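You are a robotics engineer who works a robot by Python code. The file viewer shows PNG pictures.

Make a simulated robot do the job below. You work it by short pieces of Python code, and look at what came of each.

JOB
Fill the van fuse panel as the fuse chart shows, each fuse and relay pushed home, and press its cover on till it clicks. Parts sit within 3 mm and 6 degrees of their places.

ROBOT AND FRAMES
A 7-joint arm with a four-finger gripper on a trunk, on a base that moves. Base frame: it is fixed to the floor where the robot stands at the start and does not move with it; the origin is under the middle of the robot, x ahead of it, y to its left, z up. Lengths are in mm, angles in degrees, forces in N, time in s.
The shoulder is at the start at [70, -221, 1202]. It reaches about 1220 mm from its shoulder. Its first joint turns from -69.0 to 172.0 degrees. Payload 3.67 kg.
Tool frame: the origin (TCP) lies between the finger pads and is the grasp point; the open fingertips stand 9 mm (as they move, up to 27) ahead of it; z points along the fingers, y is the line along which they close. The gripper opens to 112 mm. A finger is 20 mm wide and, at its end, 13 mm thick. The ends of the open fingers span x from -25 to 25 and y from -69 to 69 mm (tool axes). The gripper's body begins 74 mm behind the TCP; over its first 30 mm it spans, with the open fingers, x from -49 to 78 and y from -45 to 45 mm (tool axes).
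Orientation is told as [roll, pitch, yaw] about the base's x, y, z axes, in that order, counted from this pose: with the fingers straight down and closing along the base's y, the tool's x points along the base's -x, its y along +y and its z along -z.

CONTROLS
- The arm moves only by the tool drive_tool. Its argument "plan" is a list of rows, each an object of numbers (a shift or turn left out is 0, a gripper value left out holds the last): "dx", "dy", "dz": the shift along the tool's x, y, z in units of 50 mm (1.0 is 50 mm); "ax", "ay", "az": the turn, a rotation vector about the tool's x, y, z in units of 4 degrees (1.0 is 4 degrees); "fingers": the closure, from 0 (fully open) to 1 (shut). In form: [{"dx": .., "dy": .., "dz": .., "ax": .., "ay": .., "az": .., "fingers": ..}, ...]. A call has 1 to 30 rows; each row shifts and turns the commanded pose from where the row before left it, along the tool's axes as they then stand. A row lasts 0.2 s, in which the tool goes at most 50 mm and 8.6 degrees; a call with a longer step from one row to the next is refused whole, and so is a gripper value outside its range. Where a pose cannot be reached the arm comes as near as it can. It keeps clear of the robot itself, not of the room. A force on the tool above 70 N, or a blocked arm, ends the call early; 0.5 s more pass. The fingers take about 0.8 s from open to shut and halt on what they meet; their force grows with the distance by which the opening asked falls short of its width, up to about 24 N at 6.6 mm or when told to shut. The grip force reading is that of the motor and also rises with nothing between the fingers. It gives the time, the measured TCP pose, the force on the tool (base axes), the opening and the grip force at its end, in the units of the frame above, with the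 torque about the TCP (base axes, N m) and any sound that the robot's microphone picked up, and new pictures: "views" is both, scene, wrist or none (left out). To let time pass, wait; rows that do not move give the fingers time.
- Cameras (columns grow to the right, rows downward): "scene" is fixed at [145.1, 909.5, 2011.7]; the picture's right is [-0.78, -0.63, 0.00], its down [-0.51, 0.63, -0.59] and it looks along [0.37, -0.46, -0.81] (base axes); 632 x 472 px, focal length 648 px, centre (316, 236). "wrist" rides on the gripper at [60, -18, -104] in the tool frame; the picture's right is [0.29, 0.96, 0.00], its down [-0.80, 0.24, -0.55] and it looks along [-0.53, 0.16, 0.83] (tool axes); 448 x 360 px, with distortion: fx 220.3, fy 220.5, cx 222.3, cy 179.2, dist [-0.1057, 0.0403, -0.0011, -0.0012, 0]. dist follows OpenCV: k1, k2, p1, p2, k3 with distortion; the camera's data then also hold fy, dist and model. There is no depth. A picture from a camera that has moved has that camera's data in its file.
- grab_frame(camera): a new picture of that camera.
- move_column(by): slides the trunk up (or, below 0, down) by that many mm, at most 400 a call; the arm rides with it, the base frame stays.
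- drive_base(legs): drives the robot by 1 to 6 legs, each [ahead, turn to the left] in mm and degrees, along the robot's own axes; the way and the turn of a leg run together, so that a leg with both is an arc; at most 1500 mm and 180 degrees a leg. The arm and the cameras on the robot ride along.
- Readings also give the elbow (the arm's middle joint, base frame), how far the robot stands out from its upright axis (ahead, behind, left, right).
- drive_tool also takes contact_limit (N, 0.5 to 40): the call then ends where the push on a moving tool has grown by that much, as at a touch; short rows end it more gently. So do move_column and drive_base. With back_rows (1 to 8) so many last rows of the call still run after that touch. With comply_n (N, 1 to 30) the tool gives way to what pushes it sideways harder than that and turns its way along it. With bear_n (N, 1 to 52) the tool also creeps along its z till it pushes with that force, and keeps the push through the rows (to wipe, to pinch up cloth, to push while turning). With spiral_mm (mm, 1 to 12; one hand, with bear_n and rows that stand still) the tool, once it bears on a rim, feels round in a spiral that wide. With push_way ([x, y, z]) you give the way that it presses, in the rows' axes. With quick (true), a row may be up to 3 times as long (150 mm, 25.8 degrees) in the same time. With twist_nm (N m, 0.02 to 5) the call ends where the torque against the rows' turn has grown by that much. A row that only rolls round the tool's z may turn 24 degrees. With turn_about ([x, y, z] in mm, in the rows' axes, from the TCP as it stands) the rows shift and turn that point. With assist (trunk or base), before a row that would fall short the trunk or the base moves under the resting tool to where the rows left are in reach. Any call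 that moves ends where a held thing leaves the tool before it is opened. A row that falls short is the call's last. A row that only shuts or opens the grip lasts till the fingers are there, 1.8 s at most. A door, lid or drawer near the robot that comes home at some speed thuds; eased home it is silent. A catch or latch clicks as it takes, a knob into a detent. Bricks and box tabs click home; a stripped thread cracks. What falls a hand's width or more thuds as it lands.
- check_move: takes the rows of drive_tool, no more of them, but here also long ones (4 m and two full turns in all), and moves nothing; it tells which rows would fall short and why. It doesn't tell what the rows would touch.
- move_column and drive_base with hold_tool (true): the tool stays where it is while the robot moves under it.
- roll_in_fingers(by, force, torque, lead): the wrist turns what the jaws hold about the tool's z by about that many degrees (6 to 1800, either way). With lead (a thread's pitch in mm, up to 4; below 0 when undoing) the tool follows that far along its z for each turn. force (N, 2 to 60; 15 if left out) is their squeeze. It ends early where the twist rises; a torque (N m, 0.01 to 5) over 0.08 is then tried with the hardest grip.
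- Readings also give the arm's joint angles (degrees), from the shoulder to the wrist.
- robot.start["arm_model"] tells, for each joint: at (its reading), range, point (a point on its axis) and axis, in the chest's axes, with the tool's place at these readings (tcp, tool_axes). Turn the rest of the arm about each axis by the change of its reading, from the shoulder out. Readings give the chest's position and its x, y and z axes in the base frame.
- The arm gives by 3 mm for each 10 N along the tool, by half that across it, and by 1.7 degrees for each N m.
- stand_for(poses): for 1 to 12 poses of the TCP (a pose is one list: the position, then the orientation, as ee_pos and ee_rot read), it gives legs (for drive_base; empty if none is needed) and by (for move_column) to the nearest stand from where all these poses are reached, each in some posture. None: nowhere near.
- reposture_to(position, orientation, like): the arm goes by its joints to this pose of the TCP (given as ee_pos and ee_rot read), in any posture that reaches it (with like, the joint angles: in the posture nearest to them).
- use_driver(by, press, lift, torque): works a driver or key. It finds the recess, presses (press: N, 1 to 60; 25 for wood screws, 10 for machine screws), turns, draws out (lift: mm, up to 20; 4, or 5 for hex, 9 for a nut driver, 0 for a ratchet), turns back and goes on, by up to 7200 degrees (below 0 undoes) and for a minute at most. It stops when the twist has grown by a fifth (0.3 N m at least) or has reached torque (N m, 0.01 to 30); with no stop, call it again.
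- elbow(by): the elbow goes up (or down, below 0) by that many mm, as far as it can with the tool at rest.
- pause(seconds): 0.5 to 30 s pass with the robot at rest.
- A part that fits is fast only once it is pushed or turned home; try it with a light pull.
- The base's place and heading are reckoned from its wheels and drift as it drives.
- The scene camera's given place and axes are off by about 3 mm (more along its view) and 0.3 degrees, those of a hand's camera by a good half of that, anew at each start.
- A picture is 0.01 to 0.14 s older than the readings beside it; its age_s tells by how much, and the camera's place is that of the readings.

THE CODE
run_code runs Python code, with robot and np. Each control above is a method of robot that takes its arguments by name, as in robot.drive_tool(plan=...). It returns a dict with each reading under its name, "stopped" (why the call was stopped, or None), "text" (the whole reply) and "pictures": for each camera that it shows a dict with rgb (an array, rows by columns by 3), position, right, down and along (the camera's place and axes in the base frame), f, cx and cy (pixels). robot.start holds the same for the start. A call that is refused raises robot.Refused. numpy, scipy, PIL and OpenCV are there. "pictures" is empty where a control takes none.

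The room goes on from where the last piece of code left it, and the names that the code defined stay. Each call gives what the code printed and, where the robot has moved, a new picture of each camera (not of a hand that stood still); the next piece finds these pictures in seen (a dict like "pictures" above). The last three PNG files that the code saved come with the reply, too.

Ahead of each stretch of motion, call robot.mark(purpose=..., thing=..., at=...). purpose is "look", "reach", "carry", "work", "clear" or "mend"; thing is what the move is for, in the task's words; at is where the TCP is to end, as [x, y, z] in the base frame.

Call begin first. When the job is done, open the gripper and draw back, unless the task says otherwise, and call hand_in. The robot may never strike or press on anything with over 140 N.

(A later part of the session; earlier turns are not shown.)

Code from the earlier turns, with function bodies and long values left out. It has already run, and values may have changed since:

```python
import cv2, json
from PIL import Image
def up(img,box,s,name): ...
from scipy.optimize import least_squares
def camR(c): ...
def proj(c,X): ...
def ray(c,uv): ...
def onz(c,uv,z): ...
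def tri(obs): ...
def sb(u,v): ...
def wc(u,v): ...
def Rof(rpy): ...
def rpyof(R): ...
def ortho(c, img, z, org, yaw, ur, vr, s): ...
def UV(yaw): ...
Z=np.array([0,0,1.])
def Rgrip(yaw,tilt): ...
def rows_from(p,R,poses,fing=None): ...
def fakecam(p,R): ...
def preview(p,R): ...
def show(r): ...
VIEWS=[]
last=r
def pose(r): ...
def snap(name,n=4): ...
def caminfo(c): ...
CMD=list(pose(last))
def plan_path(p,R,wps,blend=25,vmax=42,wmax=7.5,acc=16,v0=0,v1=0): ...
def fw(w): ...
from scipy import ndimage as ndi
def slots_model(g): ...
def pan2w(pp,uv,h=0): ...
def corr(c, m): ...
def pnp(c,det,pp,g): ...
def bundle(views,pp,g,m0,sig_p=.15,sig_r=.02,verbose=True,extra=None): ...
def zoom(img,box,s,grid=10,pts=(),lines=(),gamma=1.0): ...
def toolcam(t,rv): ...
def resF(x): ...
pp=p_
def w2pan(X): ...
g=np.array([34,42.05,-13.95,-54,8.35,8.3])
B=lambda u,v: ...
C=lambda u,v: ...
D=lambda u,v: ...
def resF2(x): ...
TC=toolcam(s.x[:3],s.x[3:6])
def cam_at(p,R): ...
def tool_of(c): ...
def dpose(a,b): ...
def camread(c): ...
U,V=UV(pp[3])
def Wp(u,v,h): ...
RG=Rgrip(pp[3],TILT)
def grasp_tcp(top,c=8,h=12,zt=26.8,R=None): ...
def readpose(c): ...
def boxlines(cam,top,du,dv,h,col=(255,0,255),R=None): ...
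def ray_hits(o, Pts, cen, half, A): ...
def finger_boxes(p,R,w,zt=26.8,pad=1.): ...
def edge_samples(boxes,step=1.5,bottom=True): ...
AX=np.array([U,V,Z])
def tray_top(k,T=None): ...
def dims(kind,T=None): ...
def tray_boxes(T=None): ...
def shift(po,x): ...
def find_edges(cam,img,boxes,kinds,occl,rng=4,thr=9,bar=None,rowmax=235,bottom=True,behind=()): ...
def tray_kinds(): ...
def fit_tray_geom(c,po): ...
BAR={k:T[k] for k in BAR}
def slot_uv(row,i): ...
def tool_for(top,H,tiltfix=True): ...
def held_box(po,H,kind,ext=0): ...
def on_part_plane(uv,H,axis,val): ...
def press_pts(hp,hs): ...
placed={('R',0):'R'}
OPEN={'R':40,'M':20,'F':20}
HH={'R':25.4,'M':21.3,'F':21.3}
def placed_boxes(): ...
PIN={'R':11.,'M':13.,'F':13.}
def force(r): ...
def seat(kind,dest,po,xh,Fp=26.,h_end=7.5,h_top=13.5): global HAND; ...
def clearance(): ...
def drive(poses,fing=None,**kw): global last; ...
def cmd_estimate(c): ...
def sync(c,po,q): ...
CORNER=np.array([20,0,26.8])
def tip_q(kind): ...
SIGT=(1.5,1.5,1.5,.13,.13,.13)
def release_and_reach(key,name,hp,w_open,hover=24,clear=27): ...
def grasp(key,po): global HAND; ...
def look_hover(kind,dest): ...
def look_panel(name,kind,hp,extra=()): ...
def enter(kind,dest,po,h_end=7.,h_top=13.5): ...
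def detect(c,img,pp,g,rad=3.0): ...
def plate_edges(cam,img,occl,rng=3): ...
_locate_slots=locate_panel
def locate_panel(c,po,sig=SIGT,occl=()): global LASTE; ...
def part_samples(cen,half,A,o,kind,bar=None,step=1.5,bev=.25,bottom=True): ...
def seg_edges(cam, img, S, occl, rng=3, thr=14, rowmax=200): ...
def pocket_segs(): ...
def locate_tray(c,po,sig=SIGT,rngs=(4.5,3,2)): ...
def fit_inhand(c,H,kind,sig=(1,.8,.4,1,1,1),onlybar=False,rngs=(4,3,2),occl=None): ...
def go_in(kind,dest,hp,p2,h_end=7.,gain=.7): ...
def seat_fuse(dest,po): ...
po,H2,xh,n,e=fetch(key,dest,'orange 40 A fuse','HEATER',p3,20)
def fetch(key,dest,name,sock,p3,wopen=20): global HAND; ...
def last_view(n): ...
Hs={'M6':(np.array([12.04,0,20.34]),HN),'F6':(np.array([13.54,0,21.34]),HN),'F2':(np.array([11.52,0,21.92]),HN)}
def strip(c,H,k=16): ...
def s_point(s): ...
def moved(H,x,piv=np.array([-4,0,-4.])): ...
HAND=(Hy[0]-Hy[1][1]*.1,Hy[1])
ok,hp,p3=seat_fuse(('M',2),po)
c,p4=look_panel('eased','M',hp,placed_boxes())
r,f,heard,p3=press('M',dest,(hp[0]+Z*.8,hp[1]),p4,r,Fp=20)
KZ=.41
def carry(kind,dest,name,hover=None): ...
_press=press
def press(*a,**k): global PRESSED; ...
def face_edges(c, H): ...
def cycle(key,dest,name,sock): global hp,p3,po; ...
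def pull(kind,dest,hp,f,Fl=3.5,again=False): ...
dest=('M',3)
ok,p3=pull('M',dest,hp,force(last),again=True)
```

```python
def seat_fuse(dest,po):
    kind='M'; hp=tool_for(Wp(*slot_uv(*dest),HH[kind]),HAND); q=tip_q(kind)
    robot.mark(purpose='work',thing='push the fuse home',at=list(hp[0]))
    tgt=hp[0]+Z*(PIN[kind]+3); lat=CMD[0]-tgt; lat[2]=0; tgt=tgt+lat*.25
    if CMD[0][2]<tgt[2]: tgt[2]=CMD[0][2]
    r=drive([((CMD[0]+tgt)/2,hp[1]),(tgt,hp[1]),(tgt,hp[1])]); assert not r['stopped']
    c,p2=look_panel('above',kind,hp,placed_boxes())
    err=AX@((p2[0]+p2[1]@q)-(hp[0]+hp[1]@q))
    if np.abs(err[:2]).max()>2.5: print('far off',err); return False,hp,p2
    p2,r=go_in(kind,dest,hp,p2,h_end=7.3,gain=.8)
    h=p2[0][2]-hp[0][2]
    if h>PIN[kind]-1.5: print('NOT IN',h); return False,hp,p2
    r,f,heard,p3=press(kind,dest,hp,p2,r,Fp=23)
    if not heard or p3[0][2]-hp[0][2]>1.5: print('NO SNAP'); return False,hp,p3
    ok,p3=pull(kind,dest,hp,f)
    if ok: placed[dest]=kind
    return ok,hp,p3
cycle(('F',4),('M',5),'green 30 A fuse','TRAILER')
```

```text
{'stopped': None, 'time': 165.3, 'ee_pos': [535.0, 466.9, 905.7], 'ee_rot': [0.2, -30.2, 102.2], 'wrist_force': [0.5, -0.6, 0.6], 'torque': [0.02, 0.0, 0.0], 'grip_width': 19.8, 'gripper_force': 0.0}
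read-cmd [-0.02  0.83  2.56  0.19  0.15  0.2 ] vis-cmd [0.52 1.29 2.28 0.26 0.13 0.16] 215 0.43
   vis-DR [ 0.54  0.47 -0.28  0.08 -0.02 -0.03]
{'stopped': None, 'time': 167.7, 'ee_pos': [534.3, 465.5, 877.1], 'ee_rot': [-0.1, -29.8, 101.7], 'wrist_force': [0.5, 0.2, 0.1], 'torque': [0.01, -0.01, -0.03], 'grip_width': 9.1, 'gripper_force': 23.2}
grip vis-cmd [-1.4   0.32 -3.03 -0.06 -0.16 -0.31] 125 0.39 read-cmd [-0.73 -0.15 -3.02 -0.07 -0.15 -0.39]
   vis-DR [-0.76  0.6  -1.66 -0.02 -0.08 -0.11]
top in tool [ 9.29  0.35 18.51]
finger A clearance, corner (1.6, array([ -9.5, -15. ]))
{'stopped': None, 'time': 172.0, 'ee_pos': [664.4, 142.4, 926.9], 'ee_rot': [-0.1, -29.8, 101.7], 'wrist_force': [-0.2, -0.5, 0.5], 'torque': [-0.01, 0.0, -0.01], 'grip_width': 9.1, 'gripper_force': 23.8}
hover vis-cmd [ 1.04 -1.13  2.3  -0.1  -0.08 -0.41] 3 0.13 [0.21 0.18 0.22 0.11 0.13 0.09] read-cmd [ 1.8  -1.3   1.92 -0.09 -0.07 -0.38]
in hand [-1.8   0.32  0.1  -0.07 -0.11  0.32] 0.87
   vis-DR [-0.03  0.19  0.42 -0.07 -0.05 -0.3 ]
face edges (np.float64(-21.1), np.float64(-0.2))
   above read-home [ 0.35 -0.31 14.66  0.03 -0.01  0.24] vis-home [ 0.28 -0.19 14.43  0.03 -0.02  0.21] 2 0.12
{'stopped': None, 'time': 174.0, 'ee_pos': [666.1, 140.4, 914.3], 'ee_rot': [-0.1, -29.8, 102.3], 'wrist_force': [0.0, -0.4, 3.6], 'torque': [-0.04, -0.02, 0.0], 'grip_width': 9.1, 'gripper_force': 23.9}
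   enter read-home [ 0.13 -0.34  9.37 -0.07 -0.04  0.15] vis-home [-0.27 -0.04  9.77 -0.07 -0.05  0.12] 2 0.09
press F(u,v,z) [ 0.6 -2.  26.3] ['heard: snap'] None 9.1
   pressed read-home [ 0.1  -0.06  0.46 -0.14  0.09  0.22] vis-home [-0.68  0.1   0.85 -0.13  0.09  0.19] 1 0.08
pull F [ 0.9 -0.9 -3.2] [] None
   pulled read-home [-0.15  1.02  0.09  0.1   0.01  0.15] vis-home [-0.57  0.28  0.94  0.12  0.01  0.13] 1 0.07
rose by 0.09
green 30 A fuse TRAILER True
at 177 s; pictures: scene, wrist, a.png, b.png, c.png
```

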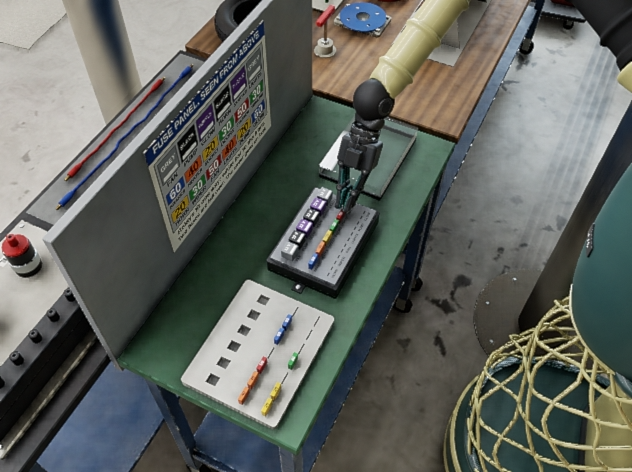

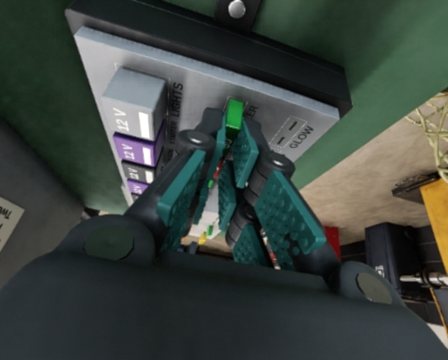

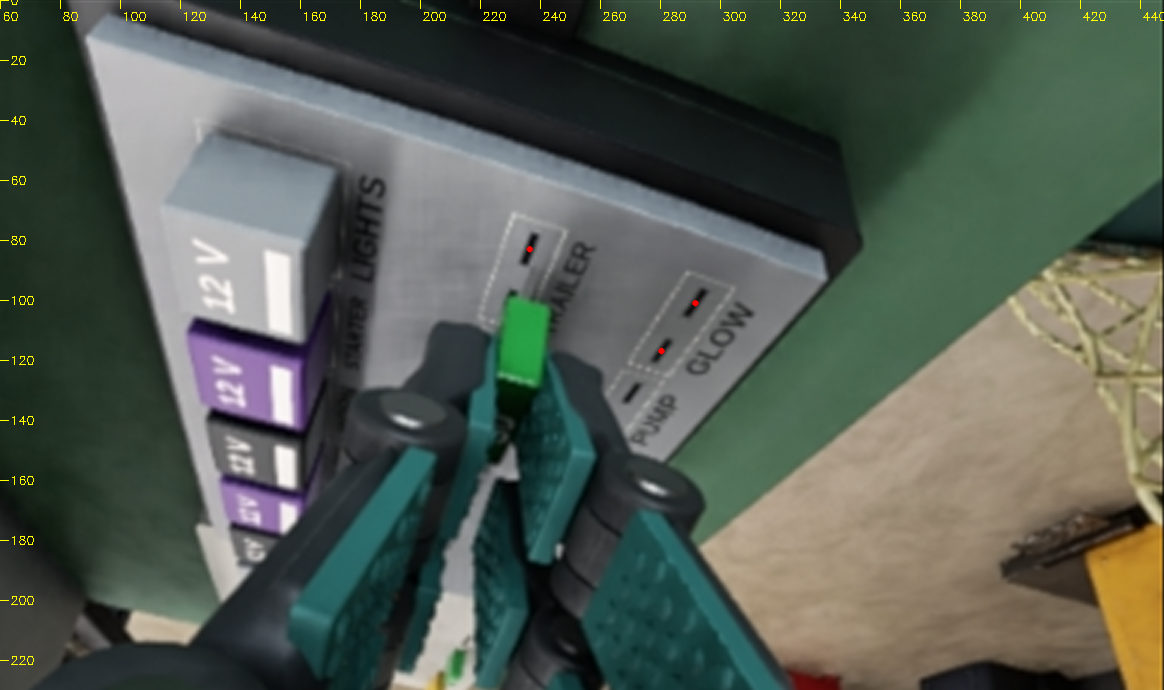

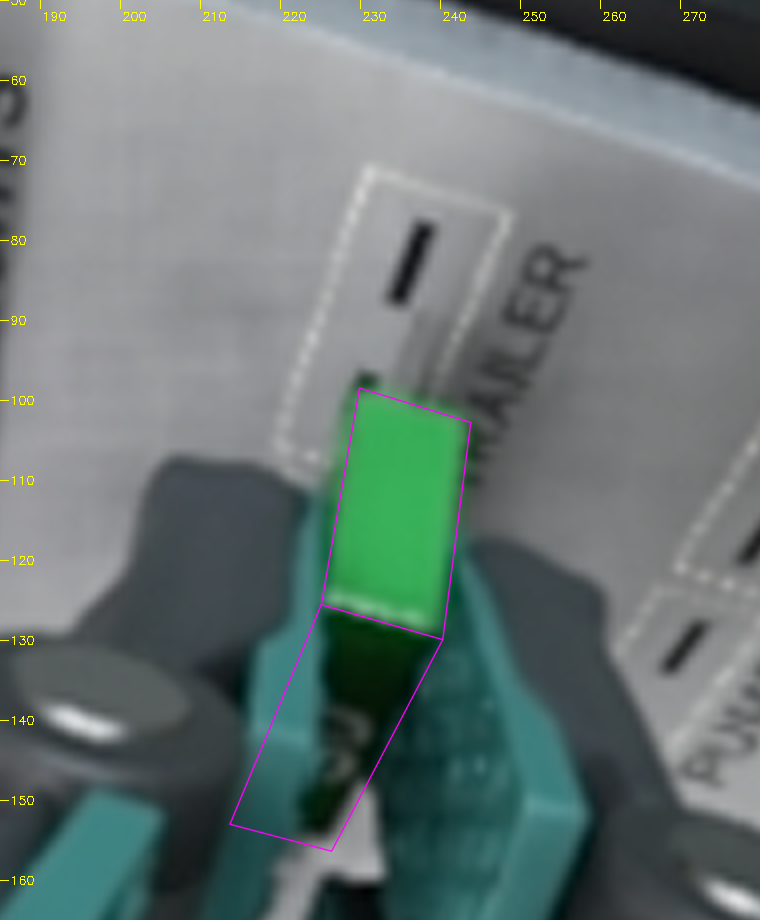

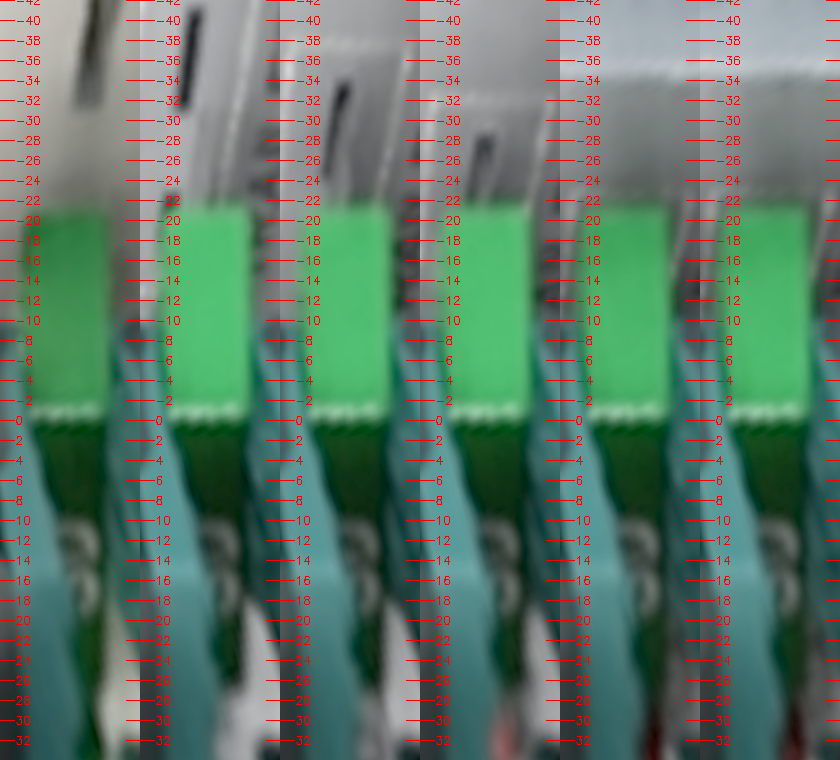

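```python
def grasp_tcp(top,c=7.5,h=11.3,zt=26.8,R=None):
    R=RG if R is None else R
    return top-U*c-Z*h-R@np.array([25,0,zt])
cycle(('F',1),('F',0),'yellow 20 A fuse','HORN')
```

```text
{'stopped': None, 'time': 181.2, 'ee_pos': [511.0, 569.3, 903.5], 'ee_rot': [0.2, -29.9, 102.2], 'wrist_force': [-0.3, -0.5, 0.3], 'torque': [-0.01, 0.01, 0.03], 'grip_width': 19.8, 'gripper_force': 0.1}
read-cmd [ 0.31 -1.98 -1.23  0.16 -0.13  0.17] vis-cmd [-0.29 -0.84 -1.48  0.17 -0.13  0.12] 183 0.45
   vis-DR [-0.95  0.42 -0.83  0.13 -0.09  0.07]
{'stopped': None, 'time': 183.3, 'ee_pos': [510.3, 570.6, 879.6], 'ee_rot': [-0.4, -30.1, 102.5], 'wrist_force': [0.0, 0.7, -0.3], 'torque': [0.0, -0.03, -0.02], 'grip_width': 9.1, 'gripper_force': 23.8}
grip vis-cmd [ 0.34 -0.25 -0.54 -0.29  0.02  0.23] 149 0.45 read-cmd [ 1.5  -1.34 -1.24 -0.36  0.07  0.18]
   vis-DR [-0.75  0.37 -0.92 -0.22  0.02  0.19]
top in tool [12.88 -0.12 20.12]
finger A clearance, corner (3.5, array([ -7.2, -11.8]))
{'stopped': None, 'time': 186.9, 'ee_pos': [590.1, 300.4, 930.9], 'ee_rot': [-0.1, -30.1, 102.2], 'wrist_force': [0.6, 0.1, -0.5], 'torque': [0.03, 0.0, 0.0], 'grip_width': 9.1, 'gripper_force': 23.7}
hover vis-cmd [ 0.14 -1.42  0.73 -0.21  0.09  0.06] 2 0.28 [0.34 0.29 0.59 0.16 0.14 0.12] read-cmd [ 0.05 -1.31  1.65 -0.13  0.04  0.03]
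in hand [-1.59 -0.07  0.08 -0.07 -0.08  0.18] 1.08
   vis-DR [-0.48 -0.76 -0.31 -0.19  0.09  0.06]
face edges (np.float64(-21.1), np.float64(0.0))
   above read-home [-1.21  0.55 15.45 -0.06  0.08  0.05] vis-home [-0.32  0.08 14.16 -0.15  0.13  0.08] 2 0.29
{'stopped': None, 'time': 189.0, 'ee_pos': [591.0, 300.7, 920.1], 'ee_rot': [-0.1, -30.3, 102.1], 'wrist_force': [-1.1, 0.3, 2.7], 'torque': [0.03, 0.04, -0.03], 'grip_width': 9.1, 'gripper_force': 23.8}
   enter read-home [ 0.37  0.43  9.12 -0.08  0.19  0.01] vis-home [ 0.65  0.22  8.28 -0.14  0.24  0.03] 2 0.26
press F(u,v,z) [ 1.5 -2.1 20.6] ['heard: snap'] None 9.1
   pressed read-home [-0.11 -0.06 -0.03 -0.17  0.26 -0.1 ] vis-home [ 0.69  0.07 -0.84 -0.22  0.31 -0.07] 2 0.23
pull F [ 0.8 -1.8 -2.4] [] None
   pulled read-home [ 0.16 -0.14  0.03  0.04  0.11 -0.01] vis-home [ 0.84  0.22 -0.78 -0.01  0.16  0.01] 2 0.24
rose by 0.07
yellow 20 A fuse HORN True
at 192 s; pictures: scene, wrist, a.png, b.png, c.png
```

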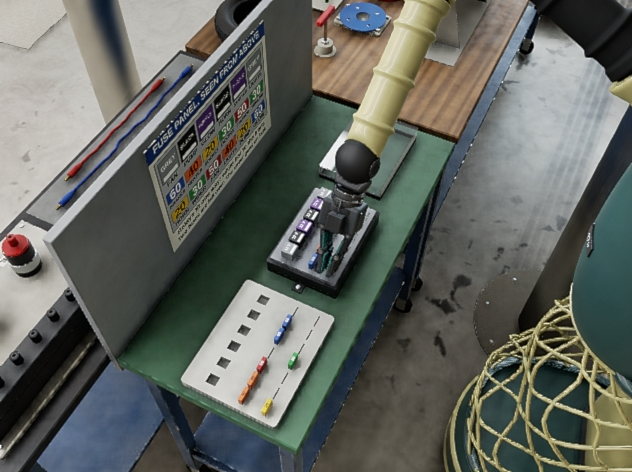

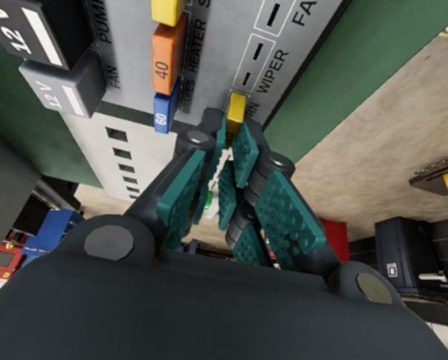

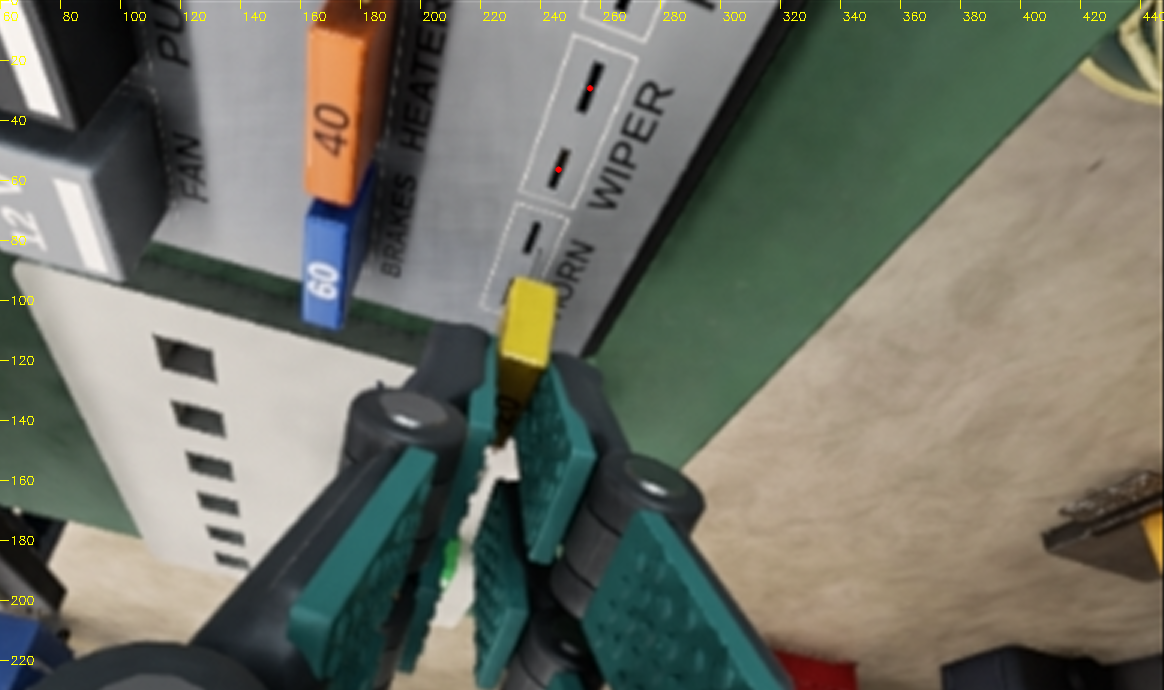

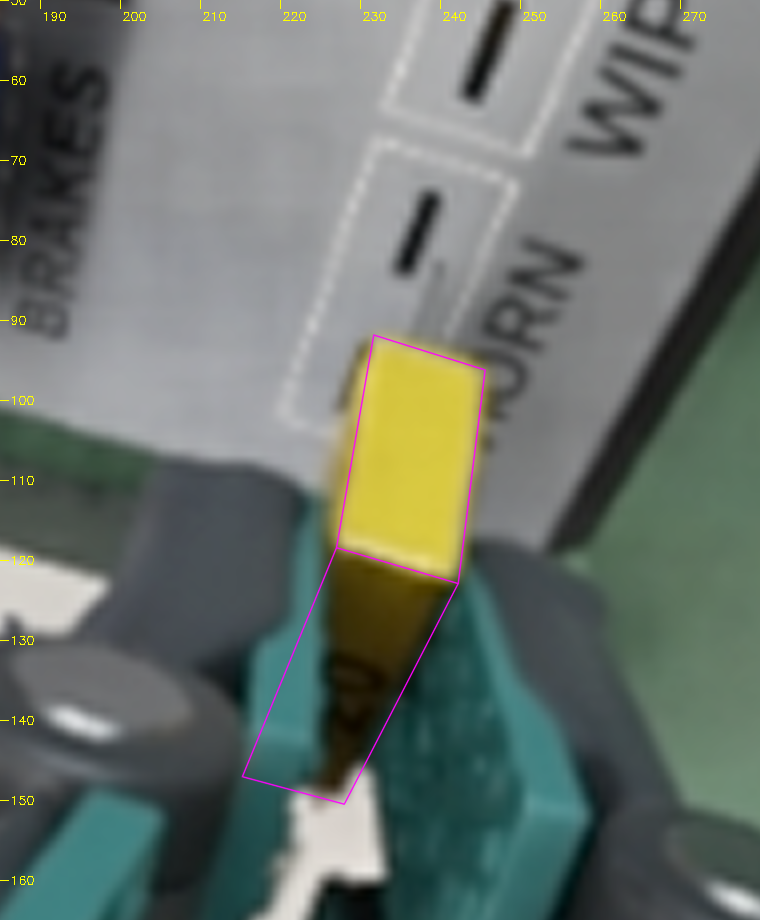

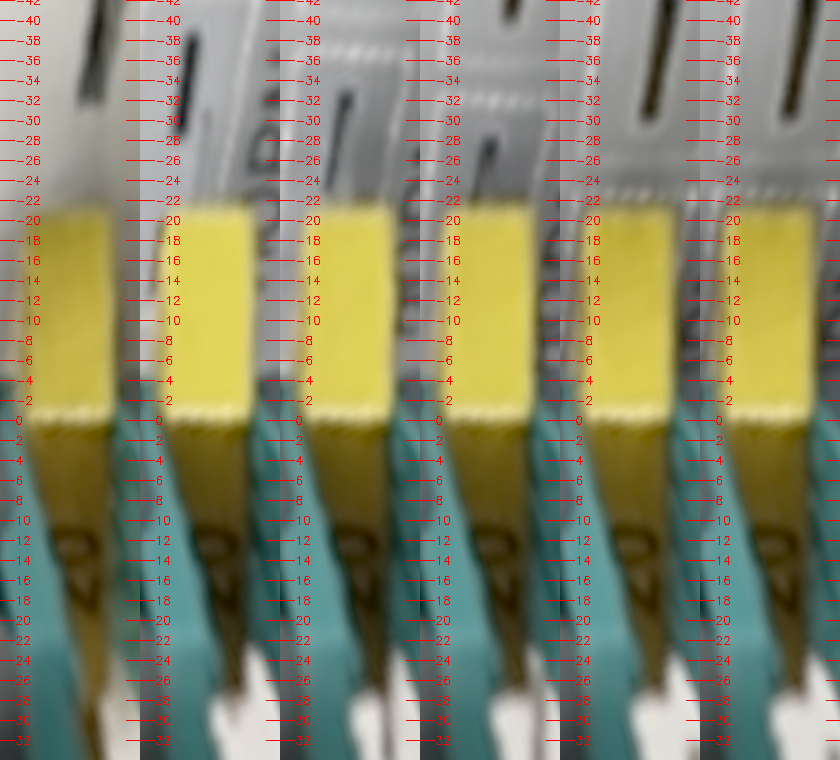

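```python
def bar_centre(cam,img,X0,occl):
    cen=np.array(X0,float)
    for it in range(4):
        a=np.arange(-12.8,12.81,.2); b=np.arange(-4.2,4.21,.2); A,B=np.meshgrid(a,b)
        X=cen+A.reshape(-1,1)*U+B.reshape(-1,1)*V; rel=(X-cam['position'])@camR(cam).T
        if rel[:,2].min()<25 or (np.hypot(rel[:,0],rel[:,1])/rel[:,2]).max()>1.6: return None
        m=proj(cam,X)
        if m[:,0].min()<2 or m[:,1].min()<2 or m[:,0].max()>445 or m[:,1].max()>200: return None
        if any(ray_hits(cam['position'],X[::37],*o).any() for o in occl): return None
        val=ndi.map_coordinates(img.min(2).astype(np.float32),[m[:,1],m[:,0]],order=1).reshape(A.shape)
        hi=np.percentile(val,85); lo=np.median(val[-2:])
        if hi-lo<25: return None
        w=np.clip((val-(lo+hi)/2)/(hi-lo)*3+.5,0,1); lab,nl=ndi.label(w>0); k=lab[len(b)//2,len(a)//2]
        if k==0: return None
        w=w*(lab==k); cen=cen+U*(w*A).sum()/w.sum()+V*(w*B).sum()/w.sum(); area=w.sum()*.04
    if abs(area/117-1)>.18: return None
    return proj(cam,cen)[0]
obsB={i:[] for i in range(6)}; GOOD=[]
i0=[k for k,v in enumerate(VIEWS) if v['name']=='hover M0'][0]
for v in VIEWS[i0:]:
    if v['name'].startswith(('hover M','above','enter','pulled')) and w2pan(v['p'])[0,1]>-30 and w2pan(v['p'])[0,0]<110:
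        rp=readpose(v); fb=finger_boxes(*rp,v['w'],pad=2); occ=fb+[held_box(rp,HAND,'M',13)]+[b for b,k in zip(placed_boxes(),placed) if k[0]=='R']
        pz,x,det,e,sd=locate_panel(v,rp,occl=occ)
        if len(det)<2: continue
        cam=cam_at(*pz); GOOD.append((v,cam))
        for i in range(6):
            q=bar_centre(cam,v['rgb'],Wp(slot_uv('R',i)[0],g[1]+BAR['bv'],25.4),fb)
            if q is not None: obsB[i].append((cam,q))
BARS={}
for i in range(6):
    X0=Wp(slot_uv('R',i)[0],g[1]+BAR['bv'],25.4)
    if len(obsB[i])<2: print(i,len(obsB[i])); BARS[i]=X0; continue
    s=least_squares(lambda d:np.r_[np.concatenate([(proj(c_,X0+d@AX)[0]-q)/.3 for c_,q in obsB[i]]),d/[.7,.7,.3]],np.zeros(3),loss='soft_l1')
    BARS[i]=X0+s.x@AX; print(i,len(obsB[i]),np.round(s.x,2),round(np.sqrt(np.mean(s.fun**2))*.3,2))
```

```text
0 0
1 5 [-0.36 -0.01 -0.08] 0.12
2 4 [-0.15 -0.3  -0.07] 0.17
3 4 [-0.1  -0.18 -0.06] 0.1
4 5 [-0.18 -0.07 -0.07] 0.09
5 4 [-0.27 -0.11 -0.06] 0.11
at 192 s; pictures: none, as the robot has not moved
```

```python
def locate_panel(c,po,sig=SIGT,occl=()):
    sl=slots_model(g); X=pan2w(pp,sl[:,:2])
    p1,x,det,e,sd=_locate_slots(c,po,sig=sig,occl=occl); fb=list(occl[:6])
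    for it in range(3):
        cam=cam_at(*shift(po,x)); E=plate_edges(cam,c['rgb'],occl,rng=[4,3,2][it])
        d=detect(cam,c['rgb'],pp,g); ok=np.ones(len(X),bool)
        for cen,half,A in occl: ok&=~ray_hits(cam['position'],X,cen,half,A)
        det={k:v for k,v in d.items() if ok[k] and v[1]<225}; XP=[X[k] for k in det]
        for i in range(6):
            q=bar_centre(cam,c['rgb'],BARS[i],fb)
            if q is not None and np.linalg.norm(q-proj(cam,BARS[i])[0])<5: det[100+i]=q; XP.append(BARS[i])
        uv=np.array(list(det.values())).reshape(-1,2); sg=np.array([.25 if k<100 else .4 for k in det])[:,None]
        def res(x):
            cm=cam_at(*shift(po,x))
            return np.r_[((proj(cm,XP)-uv)/sg).ravel() if det else [],((proj(cm,E['P'])-E['q'])*E['n']).sum(1)/.9 if len(E['P']) else [],x/np.array(sig)]
        s=least_squares(res,x,loss='soft_l1'); x=s.x
    n=2*len(det); e=np.sqrt(np.mean(np.r_[s.fun[:n]*.25,s.fun[n:-6]*.9]**2))
    global LASTE; LASTE=E
    return shift(po,x),x,det,e,np.sqrt(np.diag(np.linalg.inv(s.jac.T@s.jac)))
for v in VIEWS[-5:]:
    rp=readpose(v); occ=finger_boxes(*rp,v['w'],pad=3)+[held_box(rp,HAND,'M',3)]+[b for b,k in zip(placed_boxes(),placed) if k[0]!='F']
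    pz,x,det,e,sd=locate_panel(v,rp,occl=occ); print(v['name'],dpose(pz,hp),list(det),round(e,2),np.round(sd,2))
cam=cam_at(*pz); L=[]
for i in range(3): L+=boxlines(cam,Wp(*slot_uv('M',i),20.9),28.6,8.65,20.9)
Image.fromarray(zoom(v['rgb'],(130,0,220,140),10,lines=L)).save('a.png')
```

```text
hover F0 [-0.13 -1.28 20.22 -0.18  0.08  0.01] [7, 14, 15, 100] 0.32 [0.23 0.19 0.31 0.13 0.13 0.1 ]
above [-0.63  0.28 14.69 -0.14  0.11  0.05] [14, 15, 100] 0.28 [0.24 0.2  0.29 0.14 0.13 0.1 ]
enter [ 0.35  0.44  8.79 -0.12  0.22 -0.03] [14, 15, 100] 0.27 [0.22 0.17 0.28 0.12 0.13 0.1 ]
pressed [ 0.41  0.27 -0.43 -0.19  0.3  -0.13] [14, 15, 100] 0.26 [0.21 0.15 0.26 0.12 0.13 0.1 ]
pulled [ 0.52  0.45 -0.31  0.02  0.15 -0.06] [14, 15, 100] 0.27 [0.21 0.15 0.26 0.12 0.13 0.11]
at 192 s; pictures: a.png
```

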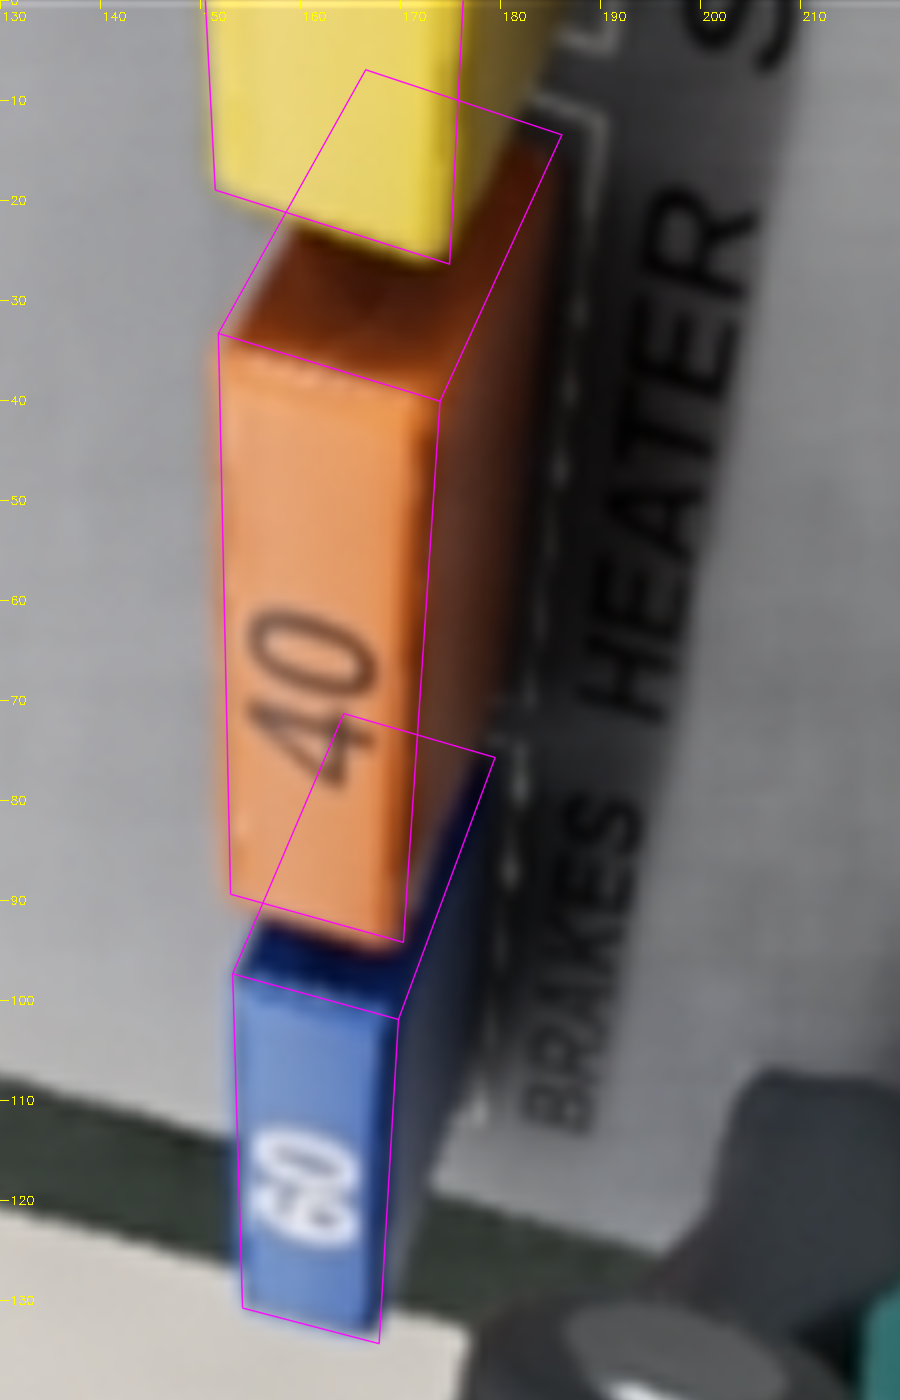

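```python
def cycle(key,dest,name,sock):
    global p3,hp,po
    po,H2,xh,n,e=fetch(key,dest,name,sock,p3)
    fe=face_edges(VIEWS[-1],HAND); print('face edges',fe)
    assert n>=3 and e<.5 and abs(fe[0]+20.9)<1.0 and abs(fe[1]-.2)<1.0
    ok,hp,p3=seat_fuse(dest,po); print(name,sock,ok); assert ok
cycle(('F',3),('F',1),'green 30 A fuse','WIPER')
```

```text
{'stopped': None, 'time': 194.8, 'ee_pos': [525.8, 504.4, 905.5], 'ee_rot': [0.1, -30.2, 102.1], 'wrist_force': [0.0, -0.7, 0.3], 'torque': [0.0, 0.0, -0.03], 'grip_width': 19.9, 'gripper_force': 0.1}
read-cmd [ 3.14 -1.16  0.44  0.07  0.12 -0.02] vis-cmd [ 1.87 -0.3  -0.12  0.14  0.06 -0.09] 192 0.39
   vis-DR [ 1.4   0.47 -1.49  0.13  0.05 -0.09]
{'stopped': None, 'time': 197.0, 'ee_pos': [528.3, 499.2, 880.9], 'ee_rot': [0.1, -30.2, 102.1], 'wrist_force': [-0.4, -0.1, 0.4], 'torque': [0.0, 0.02, -0.01], 'grip_width': 9.5, 'gripper_force': 23.7}
grip vis-cmd [-2.7   1.2   0.54  0.11  0.11  0.03] 108 0.44 read-cmd [-1.89  0.19 -0.13  0.07  0.17  0.03]
   vis-DR [-1.21  1.52 -0.77  0.1   0.1   0.03]
top in tool [10.83  1.15 22.56]
finger A clearance, corner (6.4, array([-10.1, -10.8]))
{'stopped': None, 'time': 200.6, 'ee_pos': [599.6, 263.1, 930.4], 'ee_rot': [0.1, -30.2, 102.1], 'wrist_force': [-1.4, -0.6, -0.3], 'torque': [0.02, -0.01, -0.03], 'grip_width': 9.5, 'gripper_force': 24.1}
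hover vis-cmd [-0.63 -0.59  1.02  0.07  0.06 -0.01] 3 0.32 [0.25 0.21 0.34 0.13 0.13 0.11] read-cmd [-0.87 -0.33  0.96  0.12  0.04  0.01]
in hand [-1.4   0.06  0.11  0.01 -0.11  0.24] 0.89
   vis-DR [-1.56  0.72  0.24  0.05  0.06 -0.02]
face edges (np.float64(-21.2), np.float64(0.0))
   above read-home [-0.27 -0.02 15.05  0.03  0.1   0.05] vis-home [ 0.19 -0.12 14.98  0.01  0.12 -0.03] 3 0.3
{'stopped': None, 'time': 202.7, 'ee_pos': [599.5, 264.6, 919.5], 'ee_rot': [-0.1, -30.1, 102.1], 'wrist_force': [1.8, -0.2, 3.1], 'torque': [-0.01, -0.12, -0.05], 'grip_width': 9.5, 'gripper_force': 23.8}
   enter read-home [ 0.62  0.05  8.63 -0.12  0.   -0.11] vis-home [ 0.74  0.41  8.47 -0.17  0.03 -0.12] 3 0.31
press F(u,v,z) [-0.2 -0.7 23.2] ['heard: snap'] None 9.5
   pressed read-home [ 0.06 -0.39 -0.13 -0.26  0.16 -0.05] vis-home [ 0.29  0.11 -0.2  -0.33  0.16 -0.05] 4 0.31
pull F [ 0.5 -0.8 -2.6] [] None
   pulled read-home [ 0.72  0.53  0.1   0.07 -0.01 -0.08] vis-home [ 0.47  0.41 -0.09  0.02 -0.01 -0.08] 4 0.3
rose by 0.11
green 30 A fuse WIPER True
at 205 s; pictures: scene, wrist, a.png, b.png, c.png
```

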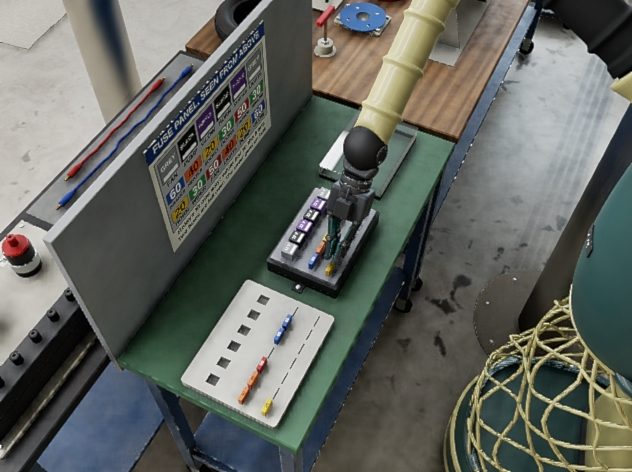

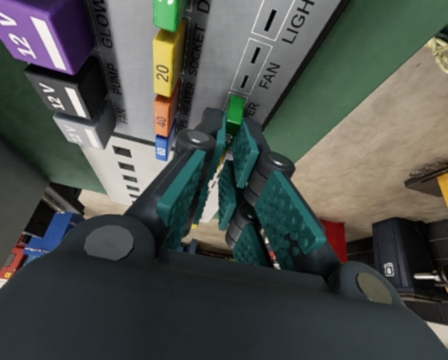

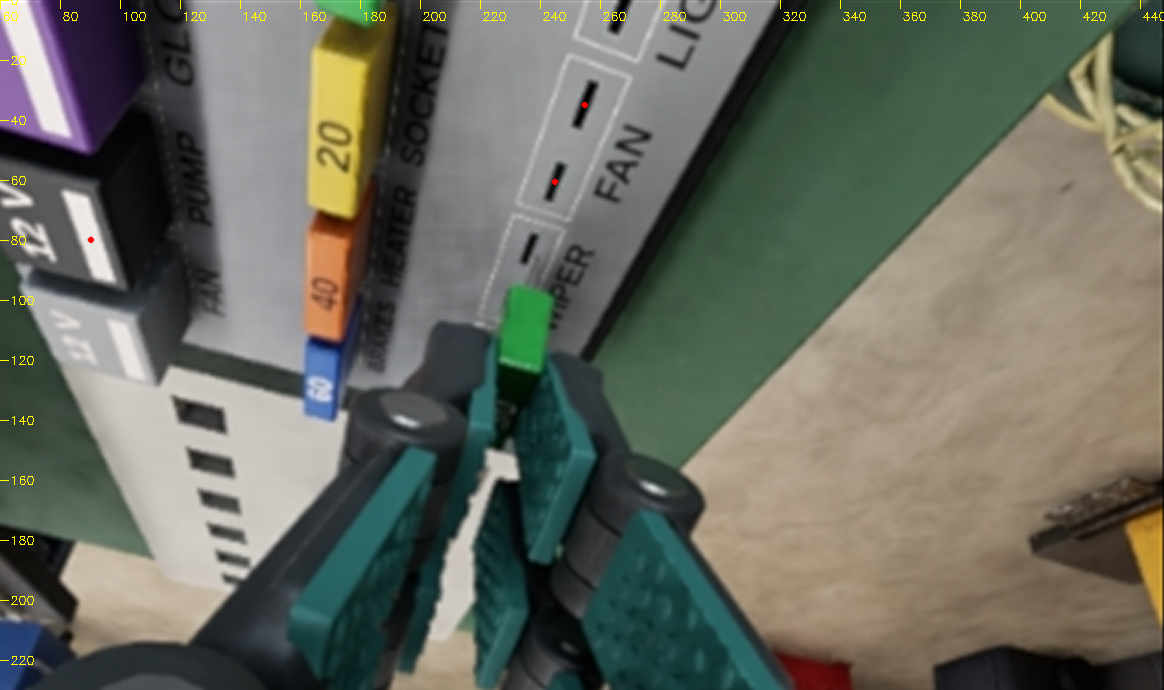

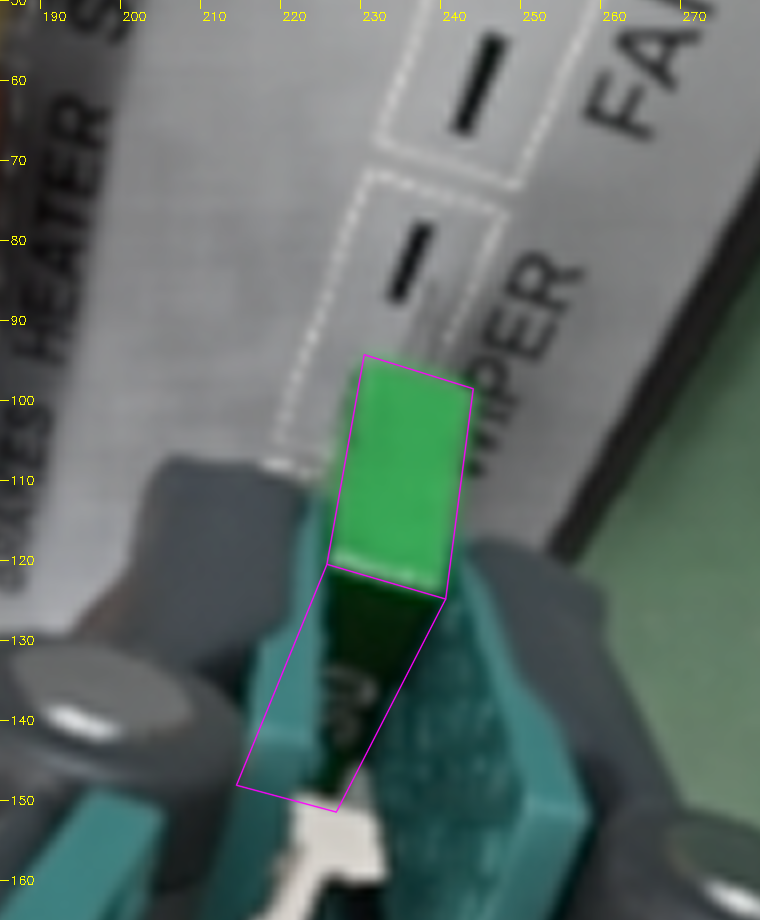

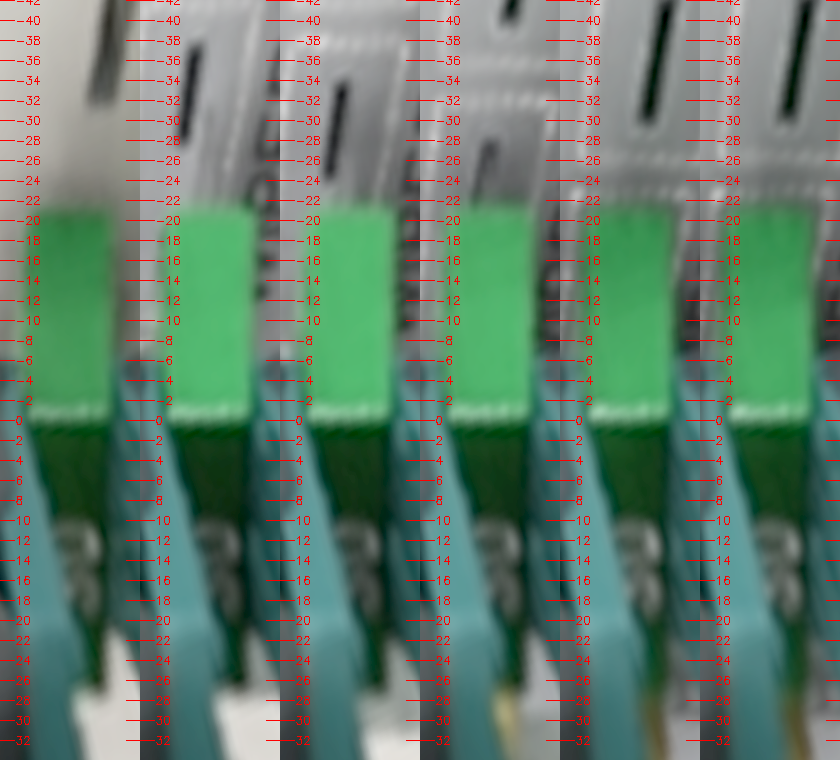

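```python
here=(p3[0],CMD[1])
robot.mark(purpose='clear',thing='green 30 A fuse',at=list(p3[0]+Z*20))
drive([here,here],fing=[None,fw(20)])
top=Wp(*slot_uv('M',1),21.7); tp=grasp_tcp(top,c=0,h=0,zt=26.5)
robot.mark(purpose='mend',thing='press the orange 40 A fuse in HEATER fully home',at=list(tp))
ps,pk=plan_path(*CMD,[(p3[0]+Z*24,CMD[1]),(tp+Z*14,RG),(tp+Z*5,RG)],blend=[8,6],acc=8)
r=drive(ps+[ps[-1]],fing=[1. if k>1.1 else None for k in pk]+[1.]); show(r)
def look_free(name):
    c=snap(name); rp=readpose(c); occ=finger_boxes(*rp,c['w'],pad=3)+placed_boxes()
    pz,x,det,e,sd=locate_panel(c,rp,occl=occ); print(name,dpose(pz,(tp,RG)),dpose(rp,(tp,RG)),len(det),round(e,2)); return c,pz
c,pz=look_free('over orange'); sync(c,pz,CORNER)
h=pz[0][2]-tp[2]
r=drive([(tp+Z*d,RG) for d in(1.5,-1,-3.5,-6,-8,-9,-9,-9)]); print(r['text'])
c,pz2=look_free('on orange')
```

```text
{'stopped': None, 'time': 207.9, 'ee_pos': [633.4, 283.0, 926.2], 'ee_rot': [0.2, -30.1, 101.9], 'wrist_force': [0.2, 0.8, 1.1], 'torque': [0.01, 0.0, -0.03], 'grip_width': 0.1, 'gripper_force': 18.7}
over orange [ 0.5  -1.27  4.73  0.08  0.1  -0.06] [ 0.18 -1.83  5.08  0.14  0.09 -0.09] 3 0.19
   vis-DR [-0.06 -0.21 -0.63  0.07  0.09 -0.05]
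time: 209.5
ee_pos: [636.0, 283.5, 920.7]
ee_rot: [-0.1, -30.4, 102.1]
wrist_force: [-1.9, 3.3, 17.4]
mean force: [-1.18, 3.15, 15.6]
torque: [-0.07, 0.04, 0.02]
grip_width: 0.1
gripper_force: 16.4
joint angles: [115.9, 27.7, 46.0, 110.8, -63.2, -24.8, -21.4]
elbow: [632.0, -221.6, 1383.6]
joints allow a turn about the tool's z of: [300.0, -160.0]
trunk travel left (down, up): [-650.0, 190.0]
robot x, y, heading: [-1.2, 5.8, 21.4]
stands out: [742.0, 280.0, 300.0, 532.0]
chest position: [-2.0, 2.6, 1201.1]
chest axes: [[0.9307, 0.3657, 0.0008], [-0.3657, 0.9307, 0.0], [-0.0008, -0.0003, 1.0]]
on orange [-0.21  0.47 -1.65 -0.09  0.42 -0.06] [ 0.69  0.46 -1.57 -0.06  0.42 -0.1 ] 4 0.1
at 210 s; pictures: scene, wrist
```

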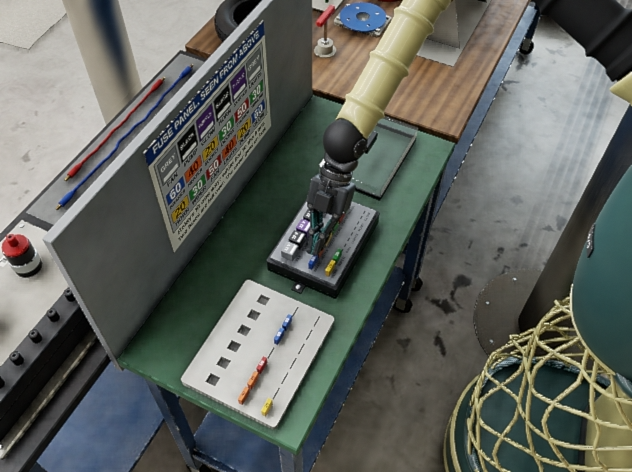

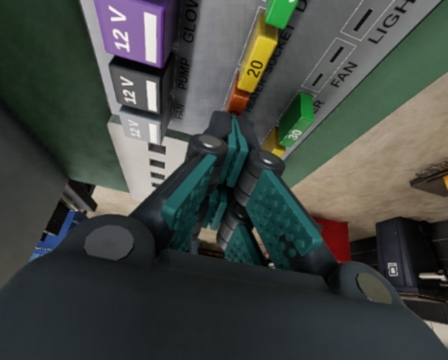

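```python
CMD[0]=pz2[0]-Z*15.6*KZ
def release_and_reach(key,name,hp,w_open,hover=24,clear=27):
    tgt=grasp_tcp(tray_top(key)); here=(hp[0],CMD[1])
    if w_open is not None:
        robot.mark(purpose='clear',thing='the part just seated',at=list(hp[0]+Z*clear))
        drive([here,here],fing=[None,fw(w_open)])
    else: clear=16
    robot.mark(purpose='reach',thing=name,at=list(tgt))
    p1=hp[0]+Z*clear; p2=tgt-U*25; p2[2]=p1[2]-4
    ps,pk=plan_path(*CMD,[(p1,CMD[1]),(p2,RG),(tgt+Z*hover,RG)],blend=[9,22],acc=11)
    r=drive(ps+[ps[-1]],fing=[fw(OPEN[key[0]]) if k>1.05 else None for k in pk]+[None]); show(r)
    c=snap('tray %s%d'%key); rp=readpose(c)
    po,x,E,e=locate_tray(c,rp,sig=SIGT); print('read-cmd',dpose(rp,CMD),'vis-cmd',dpose(po,CMD),len(E['P']),round(e,2))
    old=CMD[0].copy(); sync(c,po,CORNER); CMD[0]=CMD[0]*.7+old*.3
    return po,x,E,e
def cycle(key,dest,name,sock,wopen=20):
    global p3,hp,po
    po,H2,xh,n,e=fetch(key,dest,name,sock,p3,wopen)
    fe=face_edges(VIEWS[-1],HAND); print('face edges',fe)
    assert n>=2 and e<.5 and abs(fe[0]+20.9)<1.0 and abs(fe[1]-.2)<1.0
    ok,hp,p3=seat_fuse(dest,po); print(name,sock,ok); assert ok
p3=pz2
cycle(('M',2),('F',2),'red 50 A fuse','FAN',None)
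v=VIEWS[-1]; cam=cam_at(*p3); L=[]
for i in range(4): L+=boxlines(cam,Wp(*slot_uv('M',i),20.9),28.6,8.65,20.9)
Image.fromarray(zoom(v['rgb'],(130,20,220,185),8,lines=L)).save('b.png')
```

```text
{'stopped': None, 'time': 212.2, 'ee_pos': [567.4, 546.2, 905.5], 'ee_rot': [0.0, -30.1, 102.0], 'wrist_force': [1.1, 0.4, 0.3], 'torque': [0.0, 0.04, 0.02], 'grip_width': 20.1, 'gripper_force': 0.1}
read-cmd [ 0.85 -0.53  0.2   0.01  0.03 -0.13] vis-cmd [ 0.34  0.22 -0.72 -0.02  0.02 -0.21] 152 0.35
   vis-DR [ 0.05  0.46 -0.18 -0.01  0.03 -0.19]
{'stopped': None, 'time': 214.4, 'ee_pos': [568.5, 545.3, 881.7], 'ee_rot': [0.0, -30.1, 102.0], 'wrist_force': [-0.6, 0.3, 0.5], 'torque': [0.0, -0.03, 0.02], 'grip_width': 9.2, 'gripper_force': 23.5}
grip vis-cmd [-1.23  0.25  0.18 -0.04  0.02 -0.08] 89 0.54 read-cmd [-0.39 -0.07  0.15 -0.03  0.03 -0.09]
   vis-DR [-1.28  0.7   0.13 -0.03  0.01 -0.08]
top in tool [11.89  0.27 21.53]
finger A clearance, corner (5.1, array([ -8.7, -11.1]))
{'stopped': None, 'time': 218.2, 'ee_pos': [605.9, 233.2, 927.5], 'ee_rot': [0.0, -30.1, 102.0], 'wrist_force': [-1.0, 0.4, 0.2], 'torque': [0.01, -0.02, 0.01], 'grip_width': 9.2, 'gripper_force': 23.8}
hover vis-cmd [ 0.18  1.57 -0.75 -0.08  0.05 -0.11] 3 0.3 [0.25 0.2  0.35 0.13 0.13 0.11] read-cmd [ 0.55  1.31 -0.85 -0.03  0.04 -0.07]
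in hand [-1.2   0.    0.12  0.01 -0.1   0.23] 0.79
   vis-DR [-0.95  2.   -0.37 -0.08  0.02 -0.14]
face edges (np.float64(-20.9), np.float64(0.2))
   above read-home [-0.05 -0.58 16.39 -0.01  0.03 -0.12] vis-home [ 0.38 -0.42 16.29 -0.07  0.05 -0.15] 3 0.31
{'stopped': None, 'time': 220.6, 'ee_pos': [605.8, 233.2, 916.1], 'ee_rot': [0.1, -30.1, 102.1], 'wrist_force': [-1.1, 1.6, 3.7], 'torque': [0.01, 0.02, -0.02], 'grip_width': 9.2, 'gripper_force': 23.9}
   enter read-home [ 0.1   0.7   6.91  0.04  0.09 -0.04] vis-home [ 0.06  0.41  7.48 -0.01  0.11 -0.07] 3 0.32
press F(u,v,z) [ 1.2  1.9 23.1] ['heard: snap'] None 9.2
   pressed read-home [-0.63 -0.16 -0.44 -0.54  0.3  -0.06] vis-home [ 1.07 -0.68 -1.36 -0.54  0.3  -0.07] 1 0.12
pull F [-0.7  2.9 -5.3] [] None
   pulled read-home [ 0.5   0.19 -0.68 -0.24 -0.11 -0.05] vis-home [ 0.7  -0.19 -0.04 -0.31 -0.09 -0.06] 3 0.31
rose by 1.33
red 50 A fuse FAN False
Traceback (most recent call last):
  File "code69", line 24, in <module>
    cycle(('M',2),('F',2),'red 50 A fuse','FAN',None)
    ~~~~~^^^^^^^^^^^^^^^^^^^^^^^^^^^^^^^^^^^^^^^^^^^^
  File "code69", line 22, in cycle
    ok,hp,p3=seat_fuse(dest,po); print(name,sock,ok); assert ok
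                                                             ^^
AssertionError
at 223 s; pictures: scene, wrist, a.png, b.png, c.png
```

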